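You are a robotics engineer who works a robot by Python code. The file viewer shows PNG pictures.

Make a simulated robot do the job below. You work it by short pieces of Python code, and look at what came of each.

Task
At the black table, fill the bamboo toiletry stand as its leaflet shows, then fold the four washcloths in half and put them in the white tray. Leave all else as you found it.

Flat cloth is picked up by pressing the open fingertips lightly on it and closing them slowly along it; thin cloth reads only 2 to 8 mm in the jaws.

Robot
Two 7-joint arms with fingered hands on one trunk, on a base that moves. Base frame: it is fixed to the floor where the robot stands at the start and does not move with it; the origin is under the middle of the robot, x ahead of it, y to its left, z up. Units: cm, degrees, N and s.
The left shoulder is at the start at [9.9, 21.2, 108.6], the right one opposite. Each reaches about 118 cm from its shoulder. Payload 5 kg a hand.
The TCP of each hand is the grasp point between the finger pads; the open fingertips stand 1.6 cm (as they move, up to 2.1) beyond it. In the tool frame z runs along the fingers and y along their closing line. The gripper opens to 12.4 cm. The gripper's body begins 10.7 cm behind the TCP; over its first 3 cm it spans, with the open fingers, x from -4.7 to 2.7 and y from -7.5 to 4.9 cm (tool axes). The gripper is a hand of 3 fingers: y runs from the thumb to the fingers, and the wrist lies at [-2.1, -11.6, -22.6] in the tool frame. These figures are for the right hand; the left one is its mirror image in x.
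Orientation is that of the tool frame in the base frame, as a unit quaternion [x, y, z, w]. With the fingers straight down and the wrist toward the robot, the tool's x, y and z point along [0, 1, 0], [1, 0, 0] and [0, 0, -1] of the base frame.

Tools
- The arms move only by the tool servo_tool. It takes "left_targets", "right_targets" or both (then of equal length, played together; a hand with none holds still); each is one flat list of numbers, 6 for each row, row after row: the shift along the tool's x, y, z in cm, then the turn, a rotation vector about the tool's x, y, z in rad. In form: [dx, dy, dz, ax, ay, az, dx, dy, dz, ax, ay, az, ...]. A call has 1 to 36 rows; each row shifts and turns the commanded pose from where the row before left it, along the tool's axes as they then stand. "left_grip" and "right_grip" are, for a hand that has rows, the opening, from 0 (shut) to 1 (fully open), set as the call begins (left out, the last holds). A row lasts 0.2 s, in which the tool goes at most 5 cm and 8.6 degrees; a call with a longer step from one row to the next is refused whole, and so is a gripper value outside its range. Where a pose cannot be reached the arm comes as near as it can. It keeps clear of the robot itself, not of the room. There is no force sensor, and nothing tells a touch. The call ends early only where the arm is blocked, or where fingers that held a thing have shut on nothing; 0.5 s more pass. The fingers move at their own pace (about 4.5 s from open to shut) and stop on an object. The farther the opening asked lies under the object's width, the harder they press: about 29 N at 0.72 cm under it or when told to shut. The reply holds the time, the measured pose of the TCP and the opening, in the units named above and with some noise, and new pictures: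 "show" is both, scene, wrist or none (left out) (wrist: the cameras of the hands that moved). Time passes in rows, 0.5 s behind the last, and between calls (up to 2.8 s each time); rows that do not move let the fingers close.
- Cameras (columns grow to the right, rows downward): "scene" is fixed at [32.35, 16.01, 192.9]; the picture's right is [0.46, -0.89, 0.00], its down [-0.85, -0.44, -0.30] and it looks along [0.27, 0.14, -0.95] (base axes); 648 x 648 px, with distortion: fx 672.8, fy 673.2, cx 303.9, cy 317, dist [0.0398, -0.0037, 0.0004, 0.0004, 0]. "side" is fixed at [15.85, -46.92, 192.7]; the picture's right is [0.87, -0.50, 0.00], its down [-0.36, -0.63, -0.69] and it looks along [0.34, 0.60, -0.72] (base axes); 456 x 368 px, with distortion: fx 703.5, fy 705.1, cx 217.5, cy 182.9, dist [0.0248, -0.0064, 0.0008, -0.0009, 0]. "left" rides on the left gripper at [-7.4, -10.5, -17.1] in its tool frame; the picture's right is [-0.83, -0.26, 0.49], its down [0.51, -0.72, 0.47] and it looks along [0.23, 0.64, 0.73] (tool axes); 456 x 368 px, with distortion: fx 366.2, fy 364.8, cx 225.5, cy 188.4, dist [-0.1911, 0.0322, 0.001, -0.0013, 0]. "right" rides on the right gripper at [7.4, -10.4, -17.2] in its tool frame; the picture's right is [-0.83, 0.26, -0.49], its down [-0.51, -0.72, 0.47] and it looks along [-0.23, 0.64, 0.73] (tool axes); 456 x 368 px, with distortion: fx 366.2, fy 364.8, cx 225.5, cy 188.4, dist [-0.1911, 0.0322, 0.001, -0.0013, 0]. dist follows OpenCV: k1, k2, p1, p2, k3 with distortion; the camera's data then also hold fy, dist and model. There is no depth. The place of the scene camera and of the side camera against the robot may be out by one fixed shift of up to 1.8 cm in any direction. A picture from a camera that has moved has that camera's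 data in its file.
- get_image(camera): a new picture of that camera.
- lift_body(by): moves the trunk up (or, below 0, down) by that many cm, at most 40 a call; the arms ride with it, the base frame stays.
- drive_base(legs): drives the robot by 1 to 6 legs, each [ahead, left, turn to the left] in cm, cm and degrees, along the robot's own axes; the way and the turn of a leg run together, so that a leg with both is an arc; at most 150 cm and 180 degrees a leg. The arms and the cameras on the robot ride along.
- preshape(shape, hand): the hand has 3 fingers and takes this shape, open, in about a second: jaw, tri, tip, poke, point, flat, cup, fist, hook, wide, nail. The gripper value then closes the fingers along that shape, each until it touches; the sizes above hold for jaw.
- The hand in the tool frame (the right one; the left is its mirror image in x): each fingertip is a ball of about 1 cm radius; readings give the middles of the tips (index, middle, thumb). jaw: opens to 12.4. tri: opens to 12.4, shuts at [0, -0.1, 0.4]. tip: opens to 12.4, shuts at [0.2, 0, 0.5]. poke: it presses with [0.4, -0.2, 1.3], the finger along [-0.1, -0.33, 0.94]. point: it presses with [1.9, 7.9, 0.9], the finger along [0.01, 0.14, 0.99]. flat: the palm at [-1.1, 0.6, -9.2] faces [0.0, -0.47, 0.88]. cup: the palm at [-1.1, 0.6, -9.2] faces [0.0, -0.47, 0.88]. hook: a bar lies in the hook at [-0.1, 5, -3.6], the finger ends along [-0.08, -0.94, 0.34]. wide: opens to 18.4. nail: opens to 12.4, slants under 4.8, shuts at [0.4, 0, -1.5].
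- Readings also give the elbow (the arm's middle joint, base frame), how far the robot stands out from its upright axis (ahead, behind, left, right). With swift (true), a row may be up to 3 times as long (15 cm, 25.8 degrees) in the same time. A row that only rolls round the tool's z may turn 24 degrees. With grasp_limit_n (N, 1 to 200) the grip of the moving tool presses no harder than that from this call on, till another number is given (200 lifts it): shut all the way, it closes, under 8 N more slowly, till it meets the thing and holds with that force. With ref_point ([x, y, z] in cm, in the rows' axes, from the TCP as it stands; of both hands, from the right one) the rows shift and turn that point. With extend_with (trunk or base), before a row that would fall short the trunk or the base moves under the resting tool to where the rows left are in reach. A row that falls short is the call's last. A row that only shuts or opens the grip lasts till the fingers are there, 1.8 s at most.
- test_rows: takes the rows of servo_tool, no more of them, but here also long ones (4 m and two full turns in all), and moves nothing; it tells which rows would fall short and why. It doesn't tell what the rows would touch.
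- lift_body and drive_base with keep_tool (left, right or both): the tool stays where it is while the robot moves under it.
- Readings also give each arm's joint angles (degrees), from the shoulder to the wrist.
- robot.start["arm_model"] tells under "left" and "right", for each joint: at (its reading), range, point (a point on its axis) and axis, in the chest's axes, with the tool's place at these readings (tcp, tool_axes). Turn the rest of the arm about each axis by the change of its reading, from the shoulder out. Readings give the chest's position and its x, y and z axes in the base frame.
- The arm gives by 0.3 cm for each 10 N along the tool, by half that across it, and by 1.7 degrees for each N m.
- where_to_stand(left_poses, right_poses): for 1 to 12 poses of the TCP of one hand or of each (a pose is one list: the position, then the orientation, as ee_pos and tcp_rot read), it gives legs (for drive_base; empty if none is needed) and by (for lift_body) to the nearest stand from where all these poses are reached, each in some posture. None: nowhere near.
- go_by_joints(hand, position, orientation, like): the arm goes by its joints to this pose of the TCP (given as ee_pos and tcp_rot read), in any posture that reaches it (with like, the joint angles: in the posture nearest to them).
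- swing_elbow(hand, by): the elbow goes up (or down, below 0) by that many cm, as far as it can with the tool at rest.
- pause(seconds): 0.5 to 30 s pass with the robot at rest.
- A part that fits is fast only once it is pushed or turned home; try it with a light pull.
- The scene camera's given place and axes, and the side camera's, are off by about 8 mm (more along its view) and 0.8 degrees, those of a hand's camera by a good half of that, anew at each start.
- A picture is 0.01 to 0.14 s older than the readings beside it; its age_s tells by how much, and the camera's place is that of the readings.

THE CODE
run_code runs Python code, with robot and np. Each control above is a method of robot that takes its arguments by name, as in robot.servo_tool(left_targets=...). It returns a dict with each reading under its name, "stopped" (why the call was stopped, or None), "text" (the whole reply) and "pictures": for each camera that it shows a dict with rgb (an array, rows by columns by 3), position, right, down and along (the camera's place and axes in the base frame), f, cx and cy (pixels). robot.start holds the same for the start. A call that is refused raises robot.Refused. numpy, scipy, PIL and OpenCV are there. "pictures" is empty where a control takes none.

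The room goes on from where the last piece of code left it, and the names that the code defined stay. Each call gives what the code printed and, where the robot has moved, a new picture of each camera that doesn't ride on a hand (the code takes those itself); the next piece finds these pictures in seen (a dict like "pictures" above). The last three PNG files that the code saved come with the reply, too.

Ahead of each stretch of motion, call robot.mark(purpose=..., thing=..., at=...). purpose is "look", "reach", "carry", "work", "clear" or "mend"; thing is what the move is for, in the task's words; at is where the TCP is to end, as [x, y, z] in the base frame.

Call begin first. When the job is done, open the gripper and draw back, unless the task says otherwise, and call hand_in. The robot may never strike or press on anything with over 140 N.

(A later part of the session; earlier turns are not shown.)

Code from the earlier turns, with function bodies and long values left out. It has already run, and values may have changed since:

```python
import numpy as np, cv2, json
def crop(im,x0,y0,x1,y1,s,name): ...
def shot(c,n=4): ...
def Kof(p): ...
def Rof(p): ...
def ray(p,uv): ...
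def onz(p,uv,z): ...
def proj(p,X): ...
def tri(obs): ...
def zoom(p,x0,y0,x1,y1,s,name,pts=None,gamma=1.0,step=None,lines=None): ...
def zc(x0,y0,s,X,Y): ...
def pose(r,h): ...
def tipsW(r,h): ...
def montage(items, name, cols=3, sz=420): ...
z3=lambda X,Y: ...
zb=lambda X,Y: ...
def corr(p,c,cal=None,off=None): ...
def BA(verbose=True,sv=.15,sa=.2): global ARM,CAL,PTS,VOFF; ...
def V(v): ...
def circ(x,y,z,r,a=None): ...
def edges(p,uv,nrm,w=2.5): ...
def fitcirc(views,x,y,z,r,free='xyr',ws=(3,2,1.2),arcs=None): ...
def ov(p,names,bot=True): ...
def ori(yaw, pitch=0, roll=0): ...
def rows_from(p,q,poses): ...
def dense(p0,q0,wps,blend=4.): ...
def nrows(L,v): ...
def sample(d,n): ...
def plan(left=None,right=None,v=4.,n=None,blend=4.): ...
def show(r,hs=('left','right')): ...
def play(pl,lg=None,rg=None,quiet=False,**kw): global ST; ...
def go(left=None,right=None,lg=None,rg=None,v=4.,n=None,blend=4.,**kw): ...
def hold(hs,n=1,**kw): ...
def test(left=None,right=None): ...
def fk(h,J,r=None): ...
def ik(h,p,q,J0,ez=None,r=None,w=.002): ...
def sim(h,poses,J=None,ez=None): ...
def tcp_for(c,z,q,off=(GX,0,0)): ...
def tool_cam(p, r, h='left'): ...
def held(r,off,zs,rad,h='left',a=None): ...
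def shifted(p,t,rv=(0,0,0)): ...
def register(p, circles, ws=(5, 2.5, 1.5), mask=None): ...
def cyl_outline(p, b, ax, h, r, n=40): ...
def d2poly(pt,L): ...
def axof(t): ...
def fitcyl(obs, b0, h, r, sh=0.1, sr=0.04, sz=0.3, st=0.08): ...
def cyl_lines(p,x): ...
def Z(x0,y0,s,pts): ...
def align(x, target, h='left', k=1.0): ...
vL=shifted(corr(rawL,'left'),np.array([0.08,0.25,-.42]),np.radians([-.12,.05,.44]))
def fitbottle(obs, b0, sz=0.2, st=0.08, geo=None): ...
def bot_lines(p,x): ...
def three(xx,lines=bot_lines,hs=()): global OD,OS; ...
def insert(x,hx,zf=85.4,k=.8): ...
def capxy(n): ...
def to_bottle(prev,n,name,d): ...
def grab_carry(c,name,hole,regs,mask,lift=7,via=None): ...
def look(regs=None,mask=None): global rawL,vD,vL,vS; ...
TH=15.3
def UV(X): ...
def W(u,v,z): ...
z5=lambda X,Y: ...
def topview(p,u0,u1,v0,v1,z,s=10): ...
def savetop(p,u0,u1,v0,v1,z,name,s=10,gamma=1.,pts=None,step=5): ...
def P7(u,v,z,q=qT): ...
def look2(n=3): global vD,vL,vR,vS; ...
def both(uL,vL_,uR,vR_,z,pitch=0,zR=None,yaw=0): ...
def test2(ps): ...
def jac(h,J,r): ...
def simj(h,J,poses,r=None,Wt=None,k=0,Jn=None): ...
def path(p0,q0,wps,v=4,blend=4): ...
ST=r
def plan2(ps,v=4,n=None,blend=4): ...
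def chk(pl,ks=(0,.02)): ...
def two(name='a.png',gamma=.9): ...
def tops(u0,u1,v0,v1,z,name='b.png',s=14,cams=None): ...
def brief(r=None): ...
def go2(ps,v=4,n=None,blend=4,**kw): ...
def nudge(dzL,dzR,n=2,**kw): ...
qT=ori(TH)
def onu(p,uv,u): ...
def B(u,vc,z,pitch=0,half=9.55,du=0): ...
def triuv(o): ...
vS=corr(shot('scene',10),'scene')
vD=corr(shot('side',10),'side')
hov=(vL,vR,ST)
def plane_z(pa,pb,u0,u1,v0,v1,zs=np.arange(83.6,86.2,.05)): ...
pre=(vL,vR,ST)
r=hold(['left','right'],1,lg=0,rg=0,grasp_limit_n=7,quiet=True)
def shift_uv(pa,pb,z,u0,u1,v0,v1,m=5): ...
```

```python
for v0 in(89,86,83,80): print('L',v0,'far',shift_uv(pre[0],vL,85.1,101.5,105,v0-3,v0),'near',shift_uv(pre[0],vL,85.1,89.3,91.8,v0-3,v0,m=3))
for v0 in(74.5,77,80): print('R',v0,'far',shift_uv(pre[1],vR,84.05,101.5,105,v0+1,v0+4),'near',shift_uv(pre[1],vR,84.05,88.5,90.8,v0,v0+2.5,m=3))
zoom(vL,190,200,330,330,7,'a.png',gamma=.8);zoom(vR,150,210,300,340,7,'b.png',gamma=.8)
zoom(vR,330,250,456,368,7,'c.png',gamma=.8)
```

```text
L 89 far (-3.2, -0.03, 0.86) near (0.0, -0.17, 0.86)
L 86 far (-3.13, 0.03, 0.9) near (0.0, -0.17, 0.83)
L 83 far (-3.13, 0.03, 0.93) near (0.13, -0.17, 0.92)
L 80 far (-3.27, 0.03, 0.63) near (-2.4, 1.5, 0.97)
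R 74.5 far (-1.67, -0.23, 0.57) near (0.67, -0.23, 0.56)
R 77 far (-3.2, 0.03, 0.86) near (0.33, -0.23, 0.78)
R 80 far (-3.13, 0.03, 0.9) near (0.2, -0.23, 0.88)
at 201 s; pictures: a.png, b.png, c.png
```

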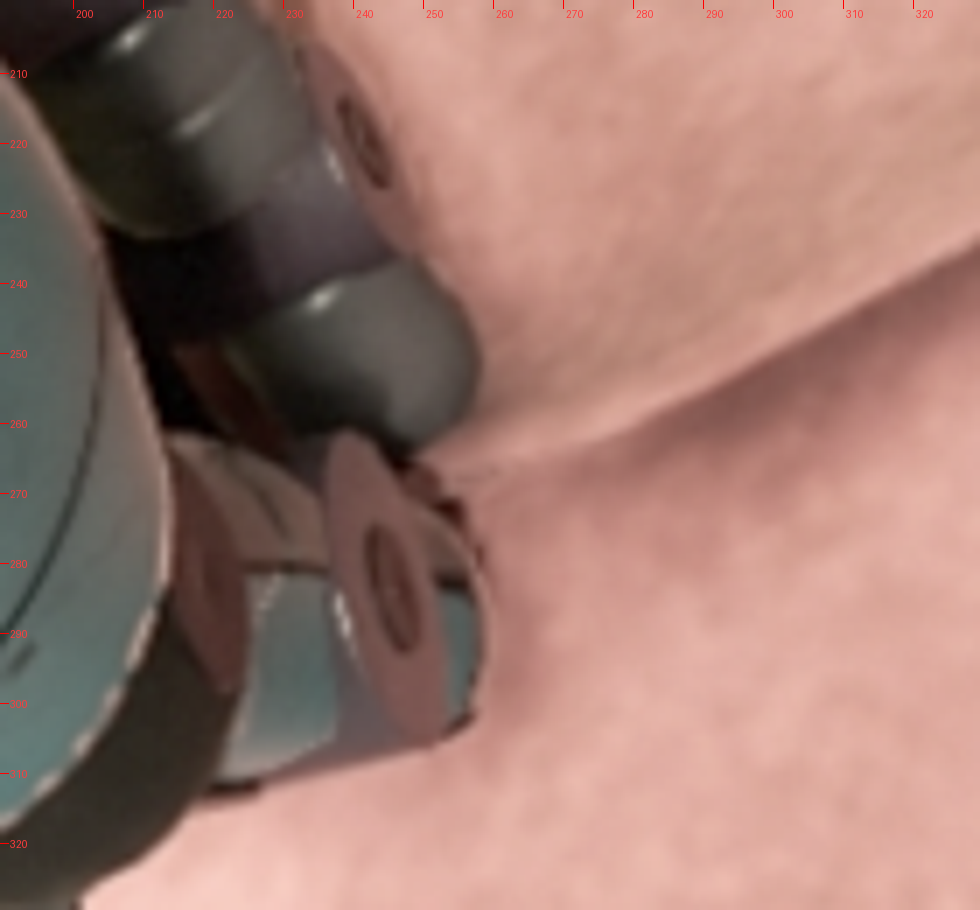

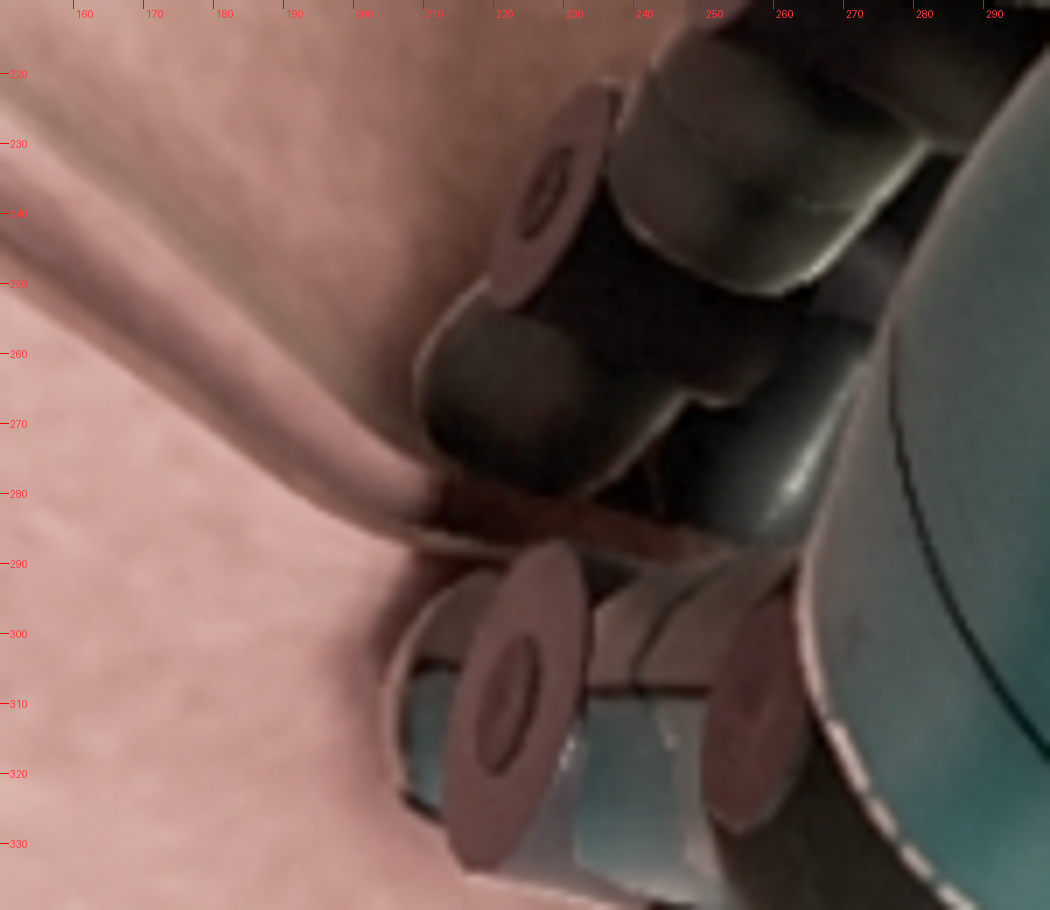

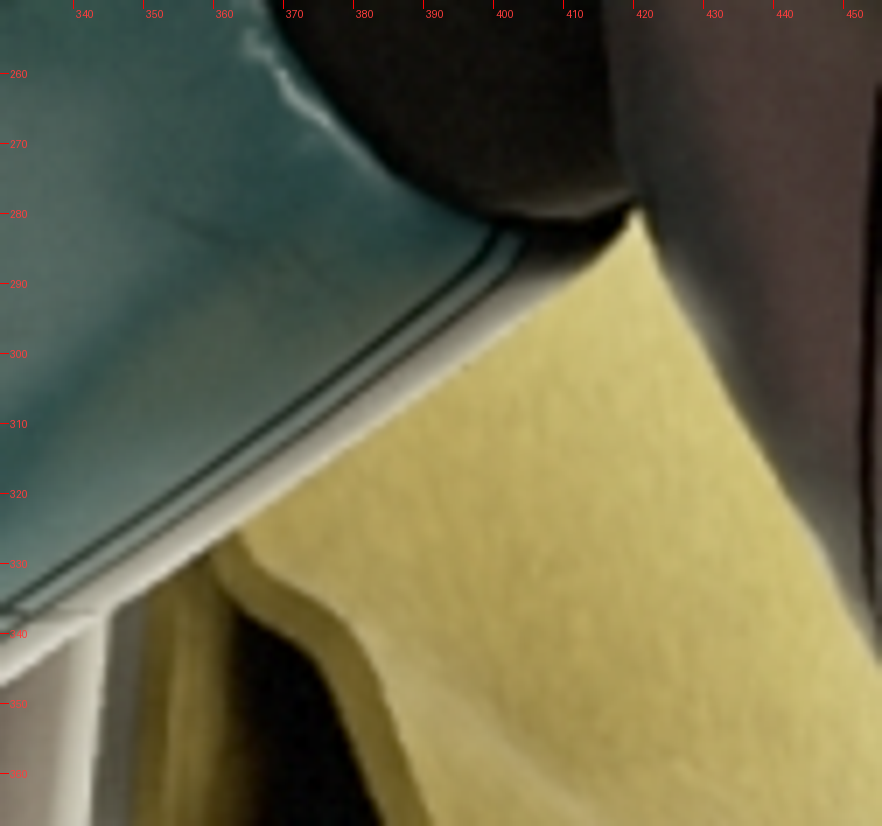

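```python
robot.mark(purpose='mend',thing='pink washcloth (deepen the left pinch)',at=[float(x) for x in W(94.9,91.5,86.4)])
q4=ori(TH,4)
pl={'left':[(W(95.0,91.5,86.9),ori(TH,1)),(W(94.7,91.5,87.1),ori(TH,2)),(W(94.3,91.5,87.1),ori(TH,3)),(W(93.9,91.5,87.1),q4),(W(93.7,91.5,87.0),q4),(W(93.7,91.5,86.7),q4),(W(93.7,91.5,86.3),q4),(W(93.7,91.5,86.1),q4)]}
r=play(pl,lg=3.2,quiet=True);brief(r)
mid=corr(shot('left',3),'left')
print('far',shift_uv(pre[0],mid,85.1,101.5,105,86,89),'near',shift_uv(pre[0],mid,85.1,89.3,91.8,86,89,m=3))
zoom(mid,190,200,330,350,6,'a.png',gamma=.8)
```

```text
left uvz [93.45 91.43] 86.59 errz 0.49 rot [-0.4  0.  -0.3] w 3.15 tips [[-0.81, 2.52, 0.48], [1.51, 2.62, 0.5], [0.04, -2.72, 0.34]] elbow [ 43. 117.] 106.8 J [ 46.  33. -47.  87.  23. -62.  41.]
right uvz [94.08 72.09] 85.67 errz 0.67 rot [-0.1 -0.2 -0.2] w 0.35 tips [[0.85, -0.12, 0.32], [-1.51, 0.23, 0.42], [-0.06, -2.48, 0.29]] elbow [55. 36.] 115.41 J [ 68.  22. -80.  78.  30. -64.  65.]
far (-3.33, -0.03, 0.86) near (0.0, -0.23, 0.76)
at 203 s; pictures: scene, side, a.png
```

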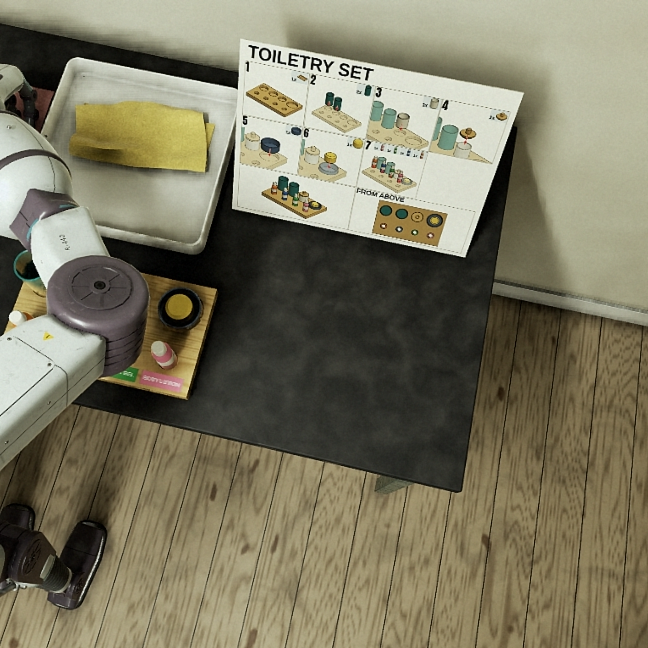

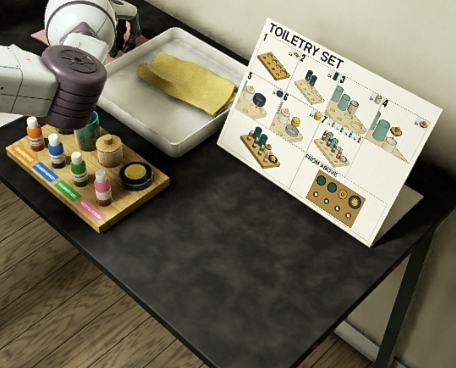

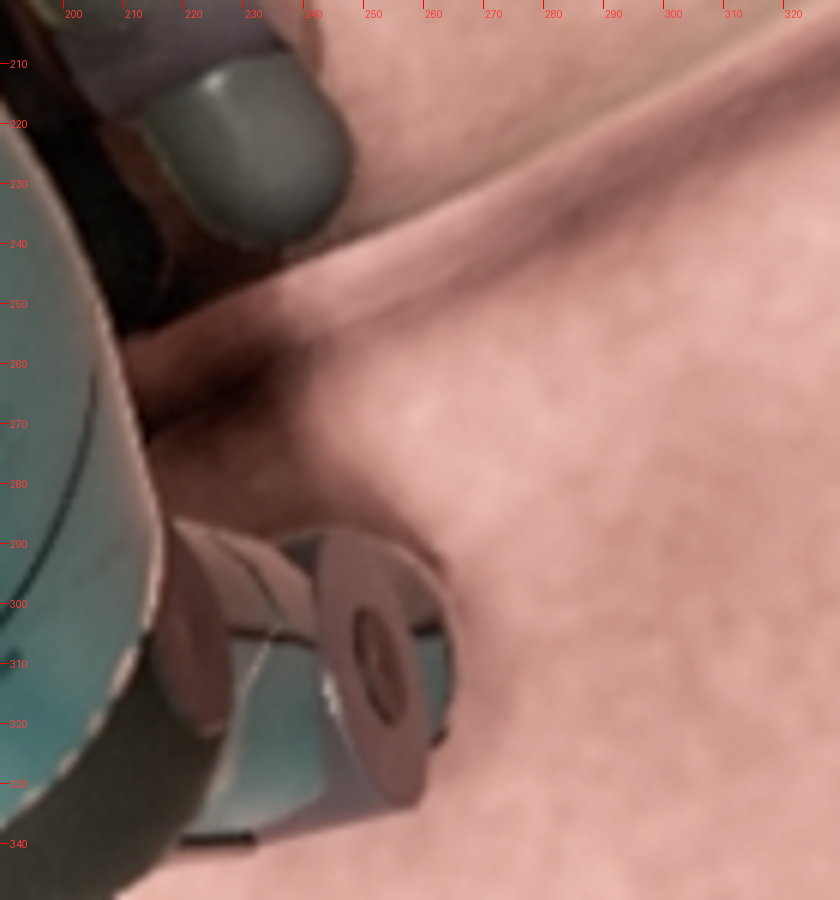

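```python
pl={'left':[(W(93.7+1.3*t,91.5,86.1),q4) for t in np.linspace(1/7,1,7)]}
r=play(pl,lg=0,grasp_limit_n=9,quiet=True);brief(r)
look2(3)
print('far',shift_uv(pre[0],vL,85.1,101.5,105,86,89),'near',shift_uv(pre[0],vL,85.1,88.3,90.3,86,88.5,m=3.5))
two()
```

```text
left uvz [94.8 91.4] 86.6 errz 0.5 rot [-0.4  0.  -0.3] w 0.07 tips [[-0.77, 0.36, 0.42], [1.6, 0.33, 0.51], [-0.02, -2.01, 0.37]] elbow [ 44. 117.] 107.0 J [ 47.  32. -47.  85.  24. -61.  40.]
right uvz [94.07 72.09] 85.66 errz 0.66 rot [-0.1 -0.2 -0.2] w 0.35 tips [[0.8, 0.06, 0.47], [-1.51, 0.23, 0.42], [-0.06, -2.48, 0.29]] elbow [55. 36.] 115.41 J [ 68.  22. -80.  78.  30. -64.  65.]
far (-3.73, -0.03, 0.74) near (0.83, -0.23, 0.75)
at 205 s; pictures: scene, side, a.png
```

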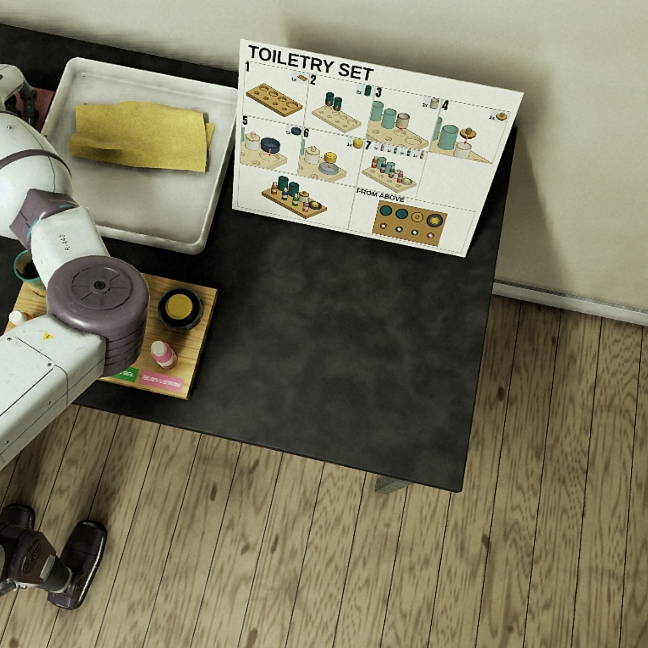

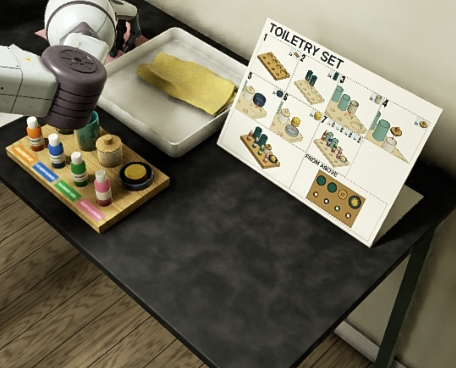

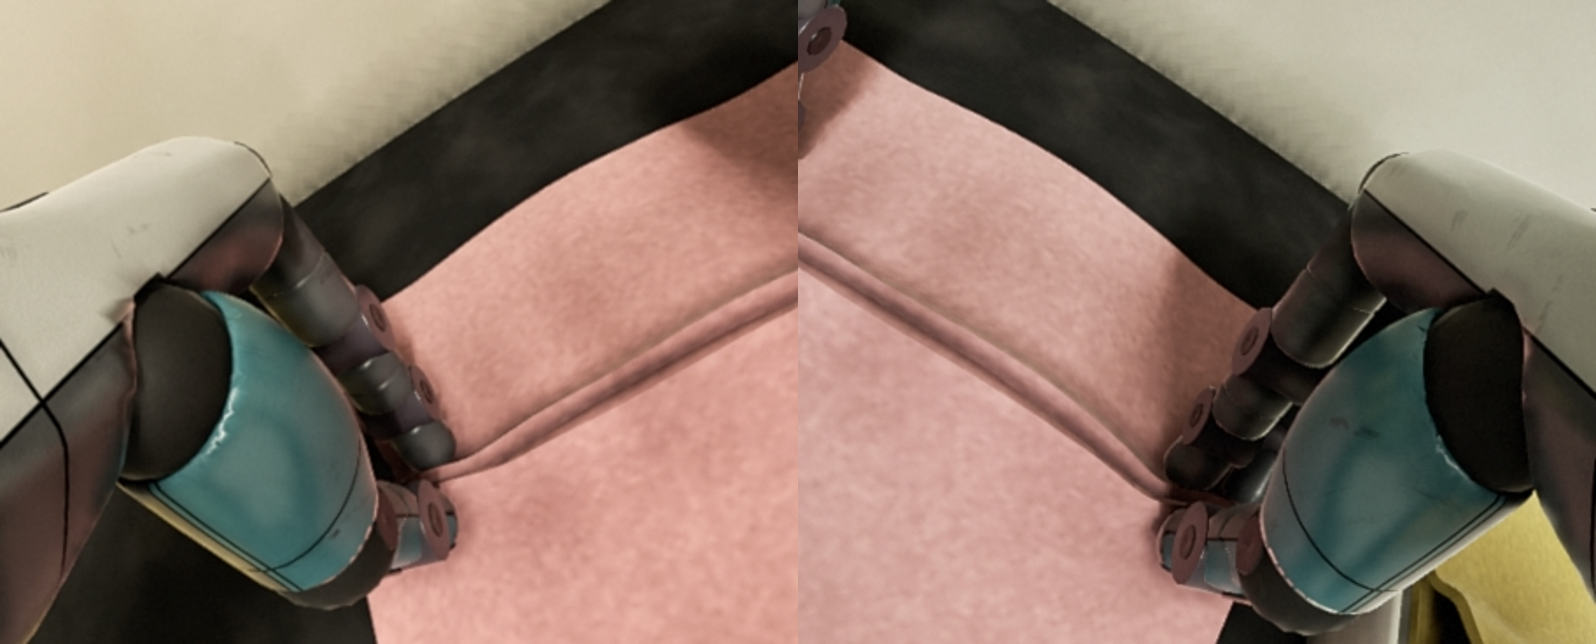

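```python
robot.mark(purpose='work',thing='pink washcloth (fold in half)',at=[float(x) for x in W(94.8,91.5,102)])
pl=plan(left=[(W(95.0,91.5,90),ori(TH,2)),(W(94.7,91.6,102.3),qT)],right=[(W(94.1,72.2,89),qT),(W(94.7,72.2,101.3),qT)],n=11)
r=play(pl,quiet=True,grasp_limit_n=13);brief(r)
look2(2);two()
```

```text
left uvz [94.47 91.55] 102.64 errz 0.34 rot [ 0.3 -0.  -0.2] w 0.0 tips [[-0.77, 0.36, 0.42], [1.53, 0.2, 0.57], [-0.02, -2.01, 0.37]] elbow [ 48. 118.] 112.78 J [ 57.  34. -44.  92.  33. -79.  37.]
right uvz [94.63 72.13] 101.75 errz 0.45 rot [-0.1 -0.2 -0.2] w 0.1 tips [[0.75, 0.25, 0.39], [-1.66, 0.06, 0.49], [0.05, -2.16, 0.28]] elbow [57. 34.] 122.7 J [ 77.  25. -76.  87.  39. -75.  63.]
at 209 s; pictures: scene, side, a.png
```

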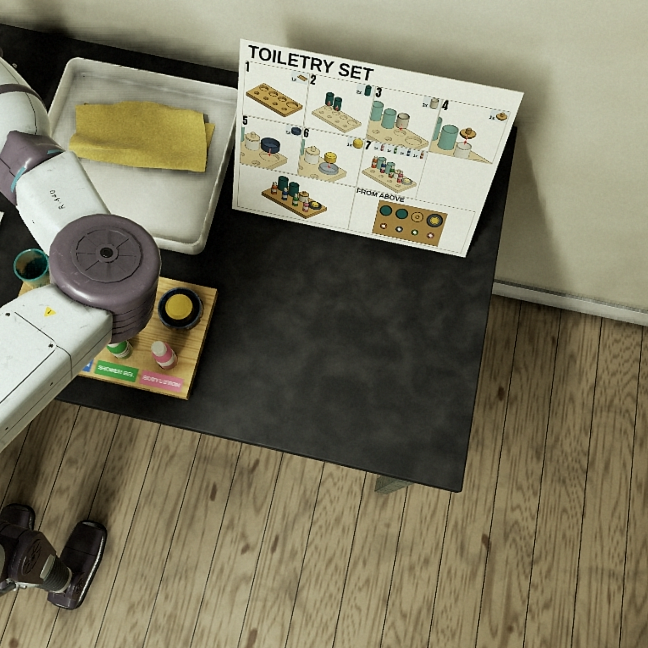

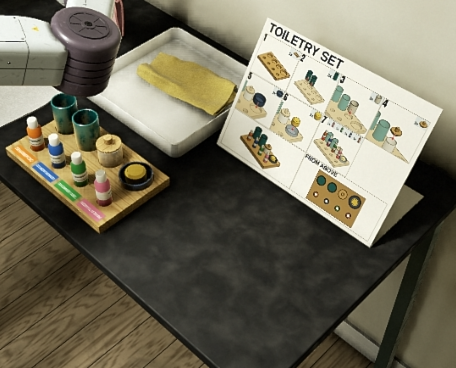

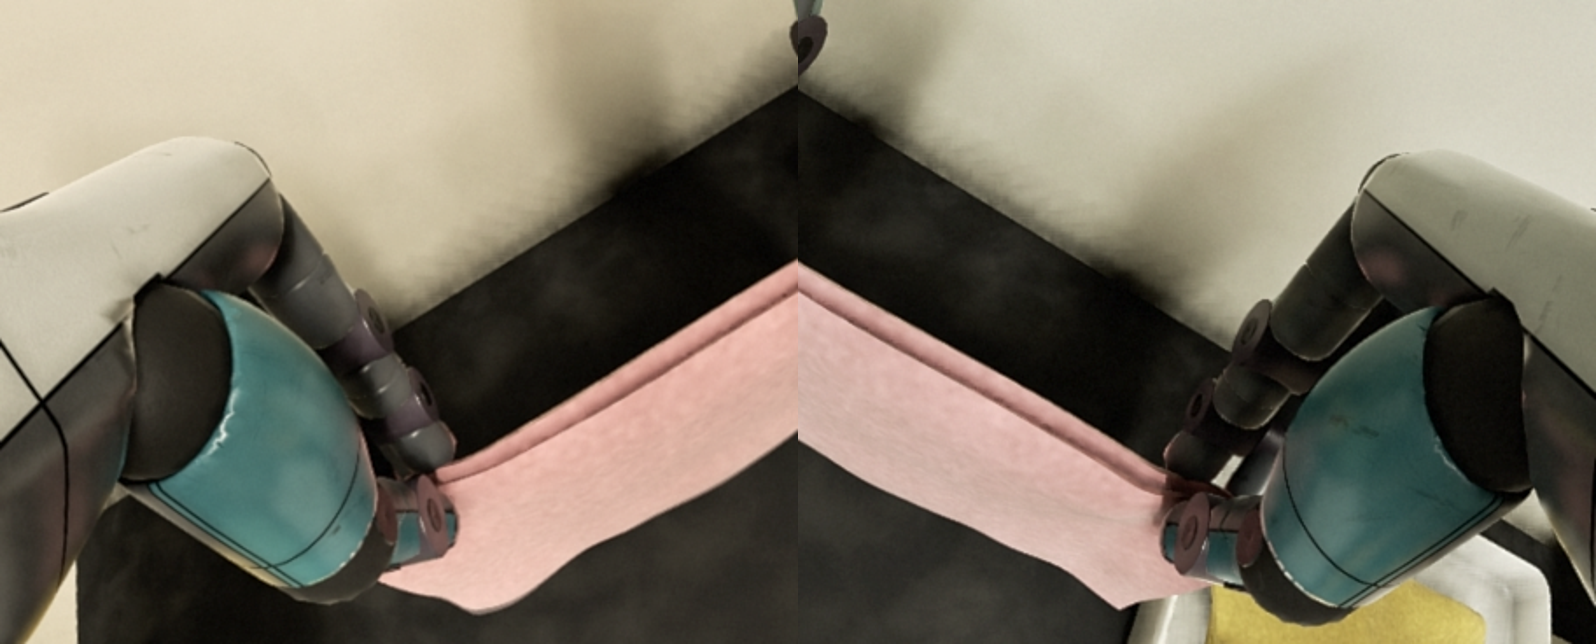

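```python
robot.mark(purpose='carry',thing='pink washcloth',at=[float(x) for x in W(89.3,59.5,88.8)])
DZ=-1.0
def B(u,vc,z,pitch=0,half=9.7,du=0): return both(u,vc+half,u+du,vc-half,z,pitch,zR=z+DZ)
pl=plan2([B(86,60,103),B(76.5,50,102.5),B(76.3,50,98.7)],v=3,blend=5);ok=chk(pl,ks=(.02,))
if ok:
    r=play(pl,quiet=True);brief(r)
    look2(3);two();zoom(vD,40,30,260,200,5,'b.png',gamma=.8);zoom(vS,0,100,260,340,4,'c.png')
```

```text
17 every row is in reach
left 
left 0.02 end J [  48.    9.  -55.  106.    8. -100.   57.] err 0.0 end elbow [48. 98.] 103.0 lowest [48. 98.] 103.0
right 0.02 end J [ 52.  66. -58. 117.  41. -64.  54.] err 0.0 end elbow [32.  9.] 123.0 lowest [50. 23.] 121.0
left uvz [75.92 59.72] 99.01 errz 0.31 rot [ 0.2  0.  -0.3] w 0.0 tips [[-0.77, 0.36, 0.42], [1.53, 0.2, 0.57], [-0.02, -2.01, 0.37]] elbow [ 50. 100.] 105.53 J [  53.   12.  -60.  107.   13. -100.   62.]
right uvz [76.23 40.3 ] 98.19 errz 0.49 rot [-0.1 -0.3 -0.2] w 0.1 tips [[0.75, 0.25, 0.39], [-1.66, 0.06, 0.49], [0.05, -2.16, 0.28]] elbow [33.  8.] 127.5 J [ 66.  69. -75. 118.  41. -60.  59.]
at 214 s; pictures: scene, side, a.png, b.png, c.png
```

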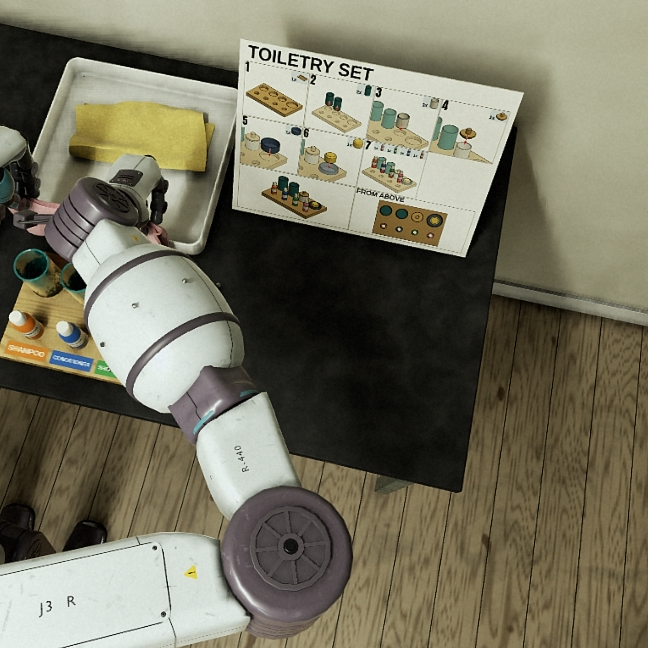

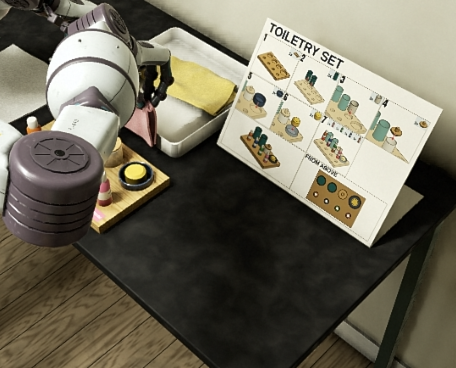

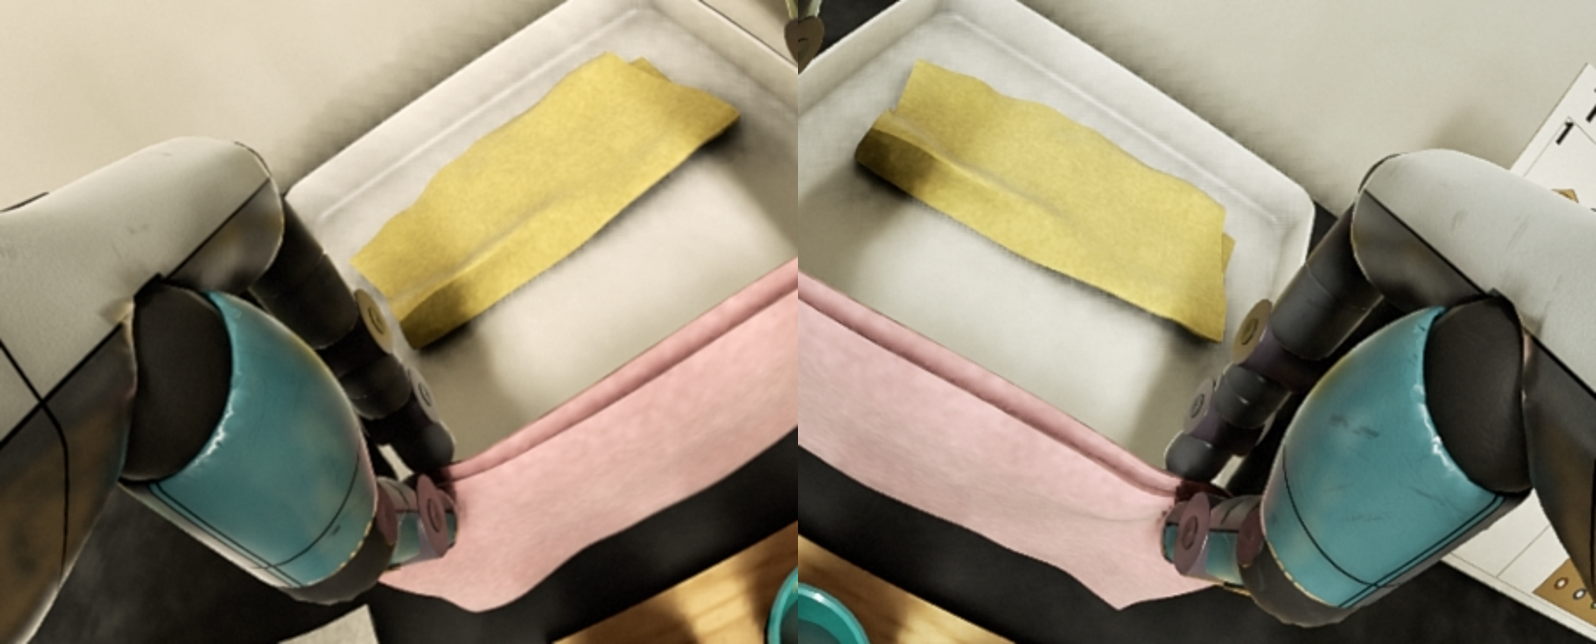

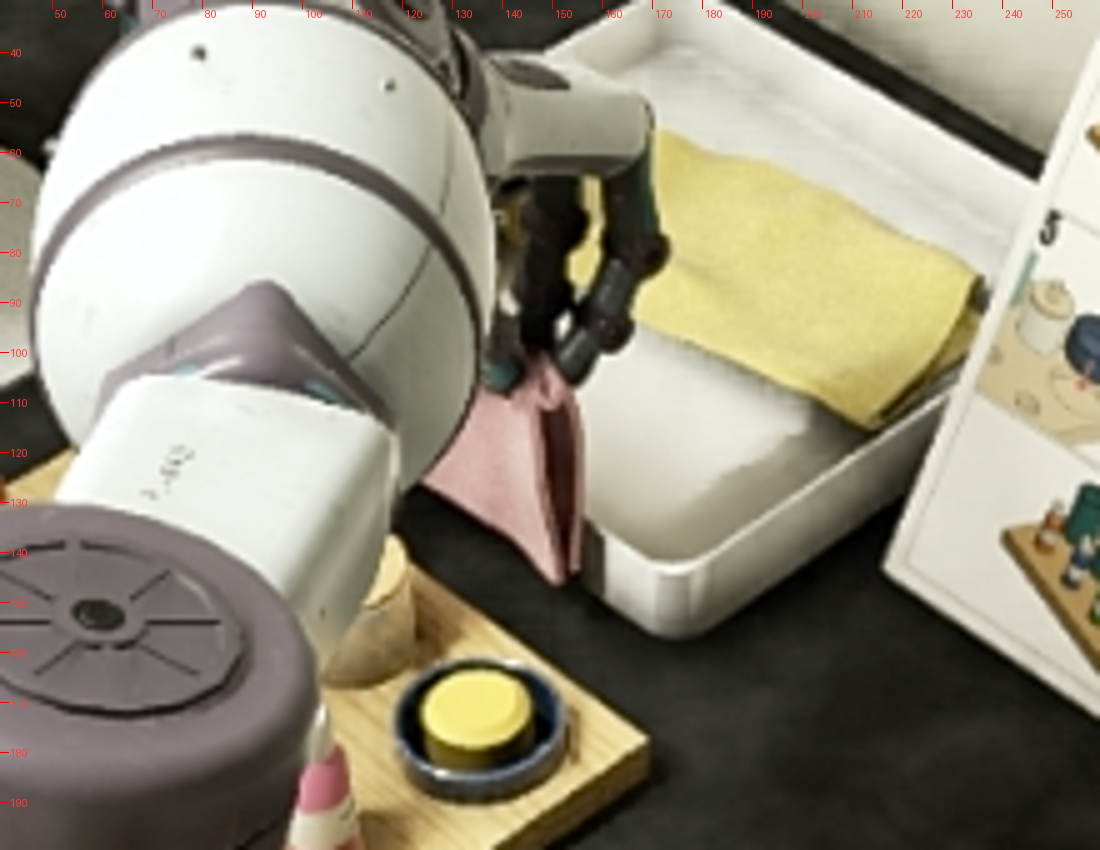

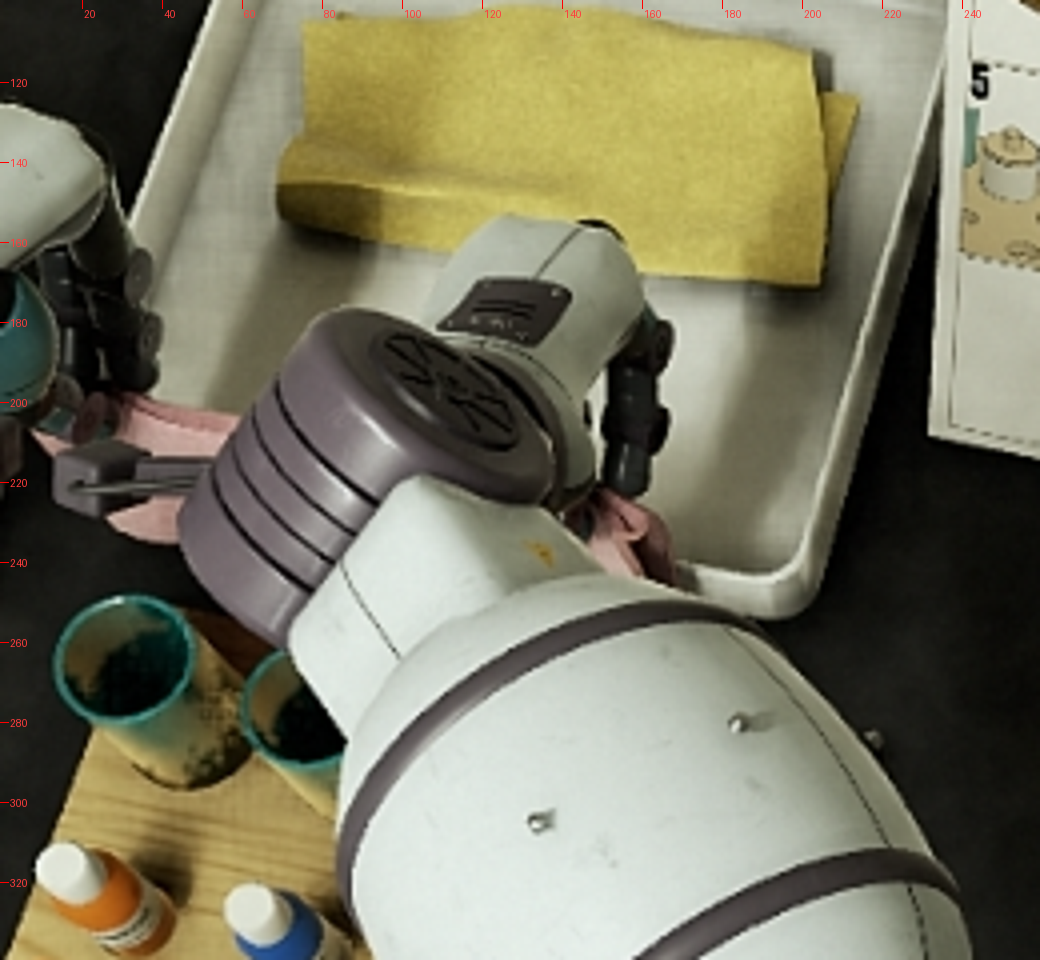

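```python
X=triuv([(vD,zc(40,30,5,558,585)),(vR,(322/1.75,609/1.75))])
pl=plan2([B(78,50,97.2),B(82,50,95.2),B(86.5,50,92.2),B(89.6,50,88.9)],v=1.6,blend=2);ok=chk(pl,ks=(.02,))
if ok:
    r=play(pl,quiet=True);brief(r)
    look2(3);two();zoom(vD,60,30,260,180,5,'b.png',gamma=.8);zoom(vS,0,80,240,280,4,'c.png')
```

```text
[74. 38.] 87.4 [array([-0.4,  0.3]), array([ 1. , -1.1])]
13 every row is in reach
left 
left 0.02 end J [ 51.   5. -54.  80.   9. -80.  52.] err 0.0 end elbow [50. 95.] 105.0 lowest [50. 95.] 105.0
right 0.02 end J [ 57.  52. -65.  91.  40. -54.  45.] err 0.0 end elbow [41. 16.] 118.0 lowest [41. 16.] 118.0
left uvz [89.34 59.61] 89.22 errz 0.32 rot [ 0.1  0.1 -0.2] w 0.0 tips [[-0.77, 0.36, 0.42], [1.53, 0.2, 0.57], [-0.02, -2.01, 0.37]] elbow [52. 97.] 106.82 J [ 55.   8. -60.  80.  14. -79.  57.]
right uvz [89.59 40.19] 88.49 errz 0.59 rot [-0.1 -0.2 -0.2] w 0.1 tips [[0.75, 0.25, 0.39], [-1.66, 0.06, 0.49], [0.05, -2.16, 0.28]] elbow [42. 15.] 121.49 J [ 65.  54. -76.  91.  42. -51.  51.]
at 217 s; pictures: scene, side, a.png, b.png, c.png
```

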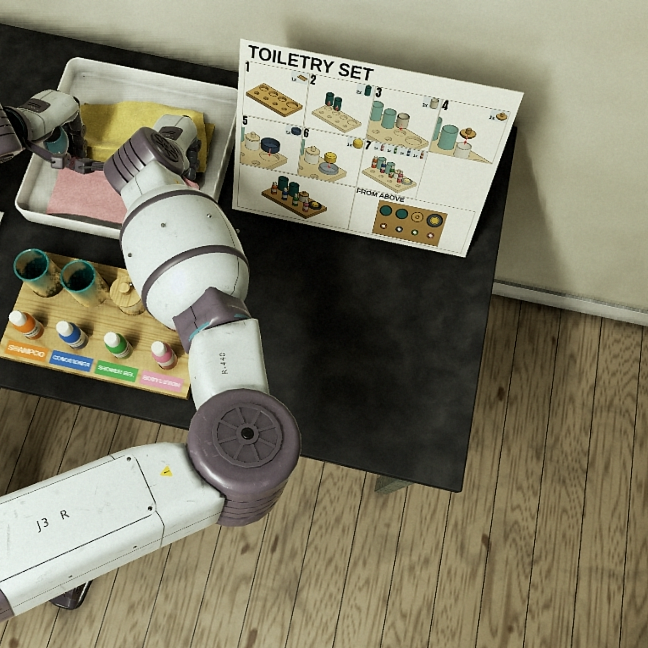

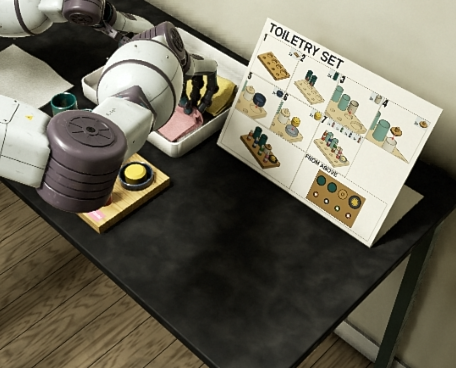

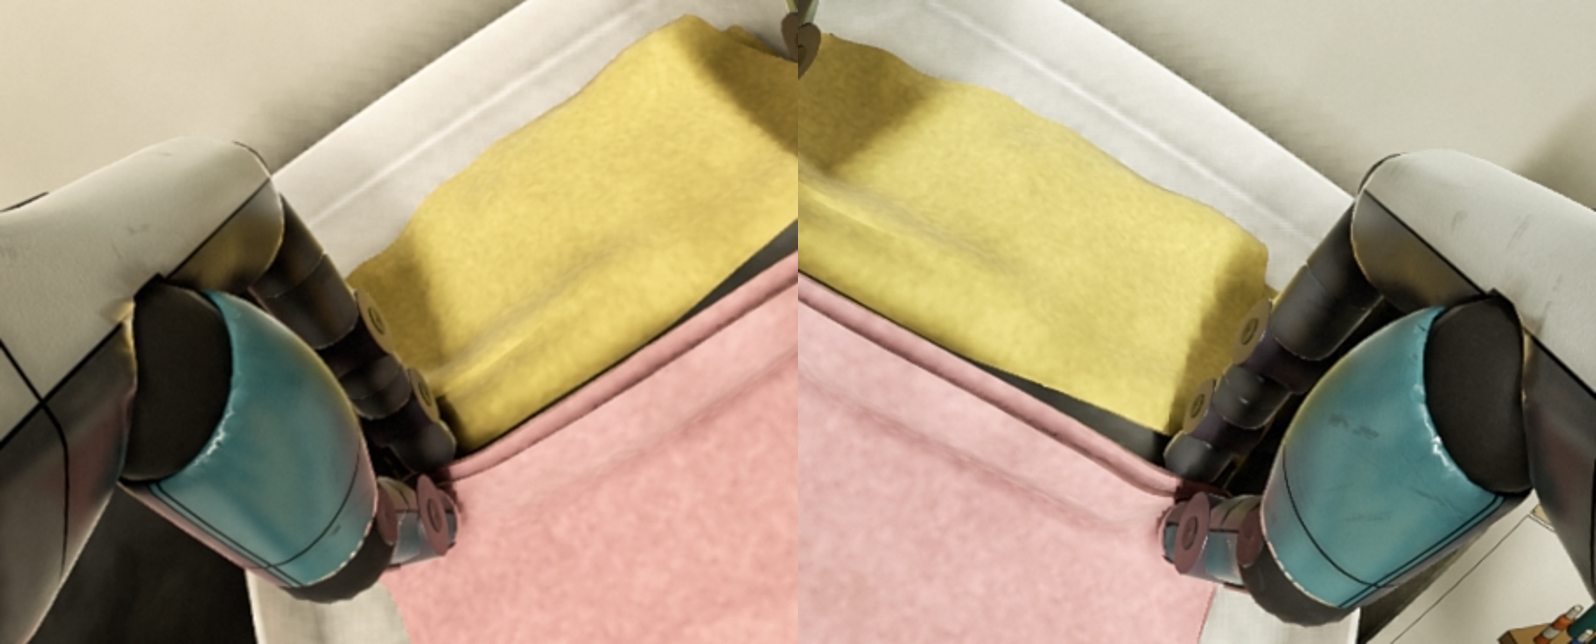

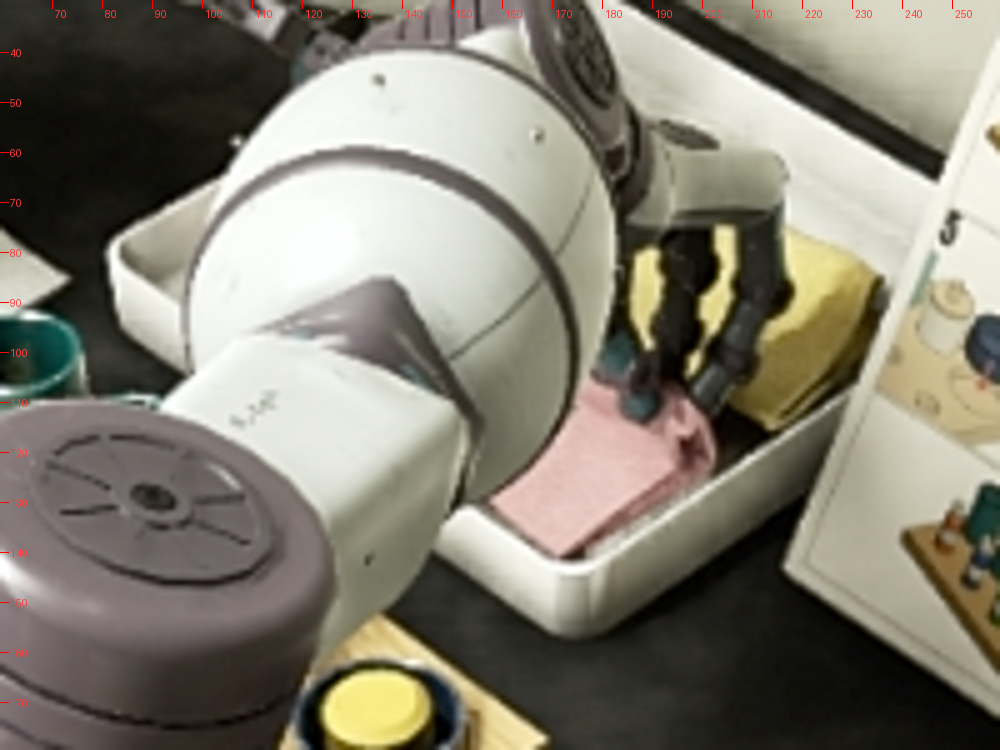

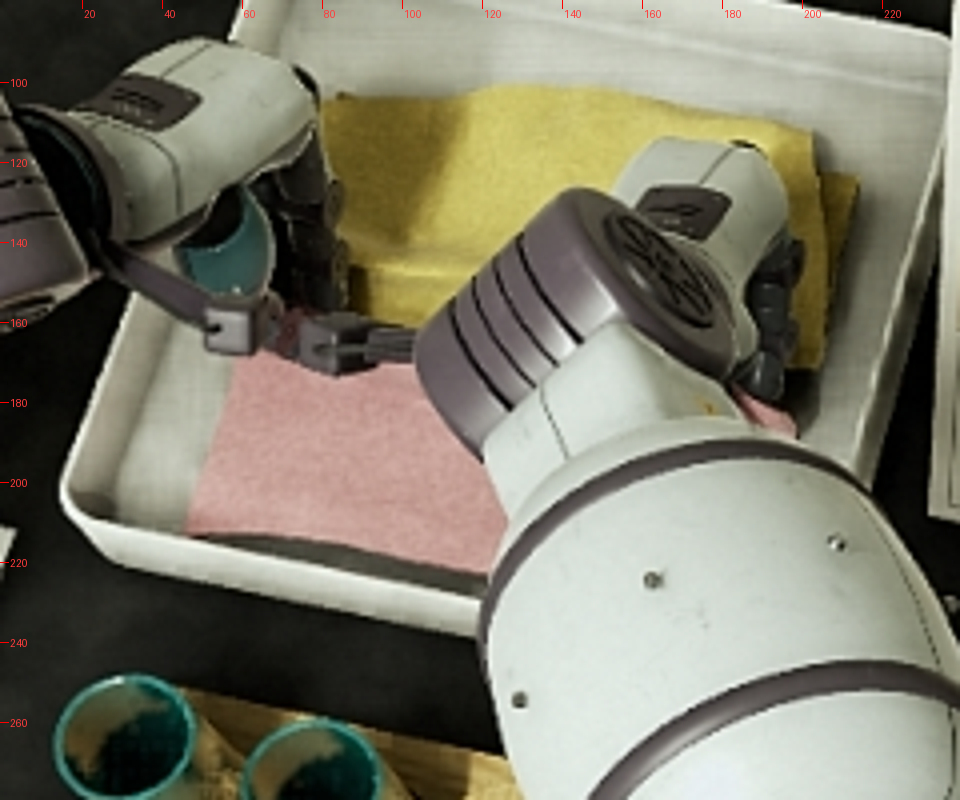

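```python
go2([B(90.5,50,88.7)],n=2)
robot.mark(purpose='clear',thing='pink washcloth',at=[float(x) for x in W(92,59.7,97)])
r=hold(['left','right'],1,lg=4.2,rg=4.2,quiet=True)
look2(2);two()
```

```text
left uvz [90.22 59.62] 89.07 errz 0.37 rot [ 0.2  0.  -0.2] w 0.0 tips [[-0.77, 0.36, 0.42], [1.53, 0.2, 0.57], [-0.02, -2.01, 0.37]] elbow [52. 97.] 107.01 J [ 56.   8. -60.  79.  14. -78.  56.]
right uvz [90.5  40.15] 88.25 errz 0.55 rot [-0.1 -0.2 -0.2] w 0.1 tips [[0.75, 0.25, 0.39], [-1.66, 0.06, 0.49], [0.05, -2.16, 0.28]] elbow [42. 15.] 121.31 J [ 65.  53. -76.  90.  42. -50.  50.]
at 219 s; pictures: scene, side, a.png
```

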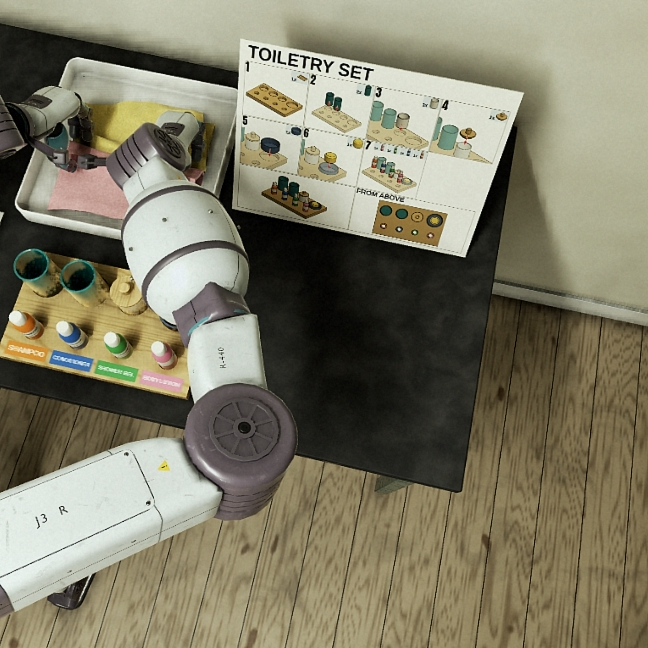

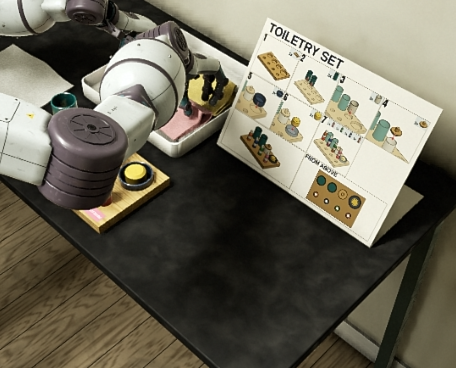

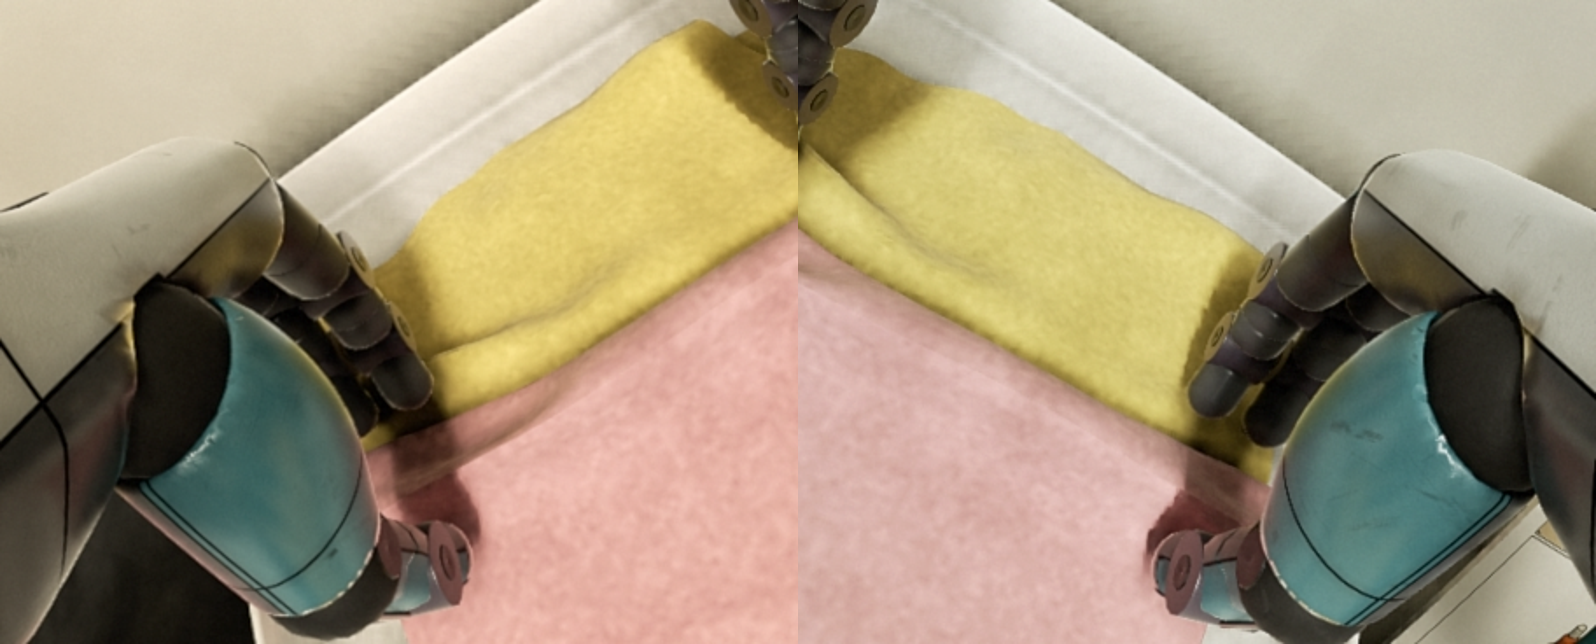

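```python
robot.mark(purpose='reach',thing='white washcloth',at=[float(x) for x in W(64.2,91.5,86.5)])
pl=plan2([B(90.7,50,100),B(74,80,101),both(64.2,91.5,64.5,72.0,98,3,zR=97),both(64.2,91.5,64.5,72.0,90.5,3,zR=89.5)],v=3.8,blend=4);ok=chk(pl,ks=(.02,))
```

```text
20 every row is in reach
left 
left 0.02 end J [ 18.  48. -37. 132.  13. -79.  54.] err 0.0 end elbow [ 24. 128.] 105.0 lowest [ 24. 128.] 105.0
right 0.02 end J [ 46.  34. -73. 125.   8. -92.  76.] err 0.0 end elbow [42. 27.] 106.0 lowest [42. 27.] 106.0
at 219 s; pictures: scene, side
```

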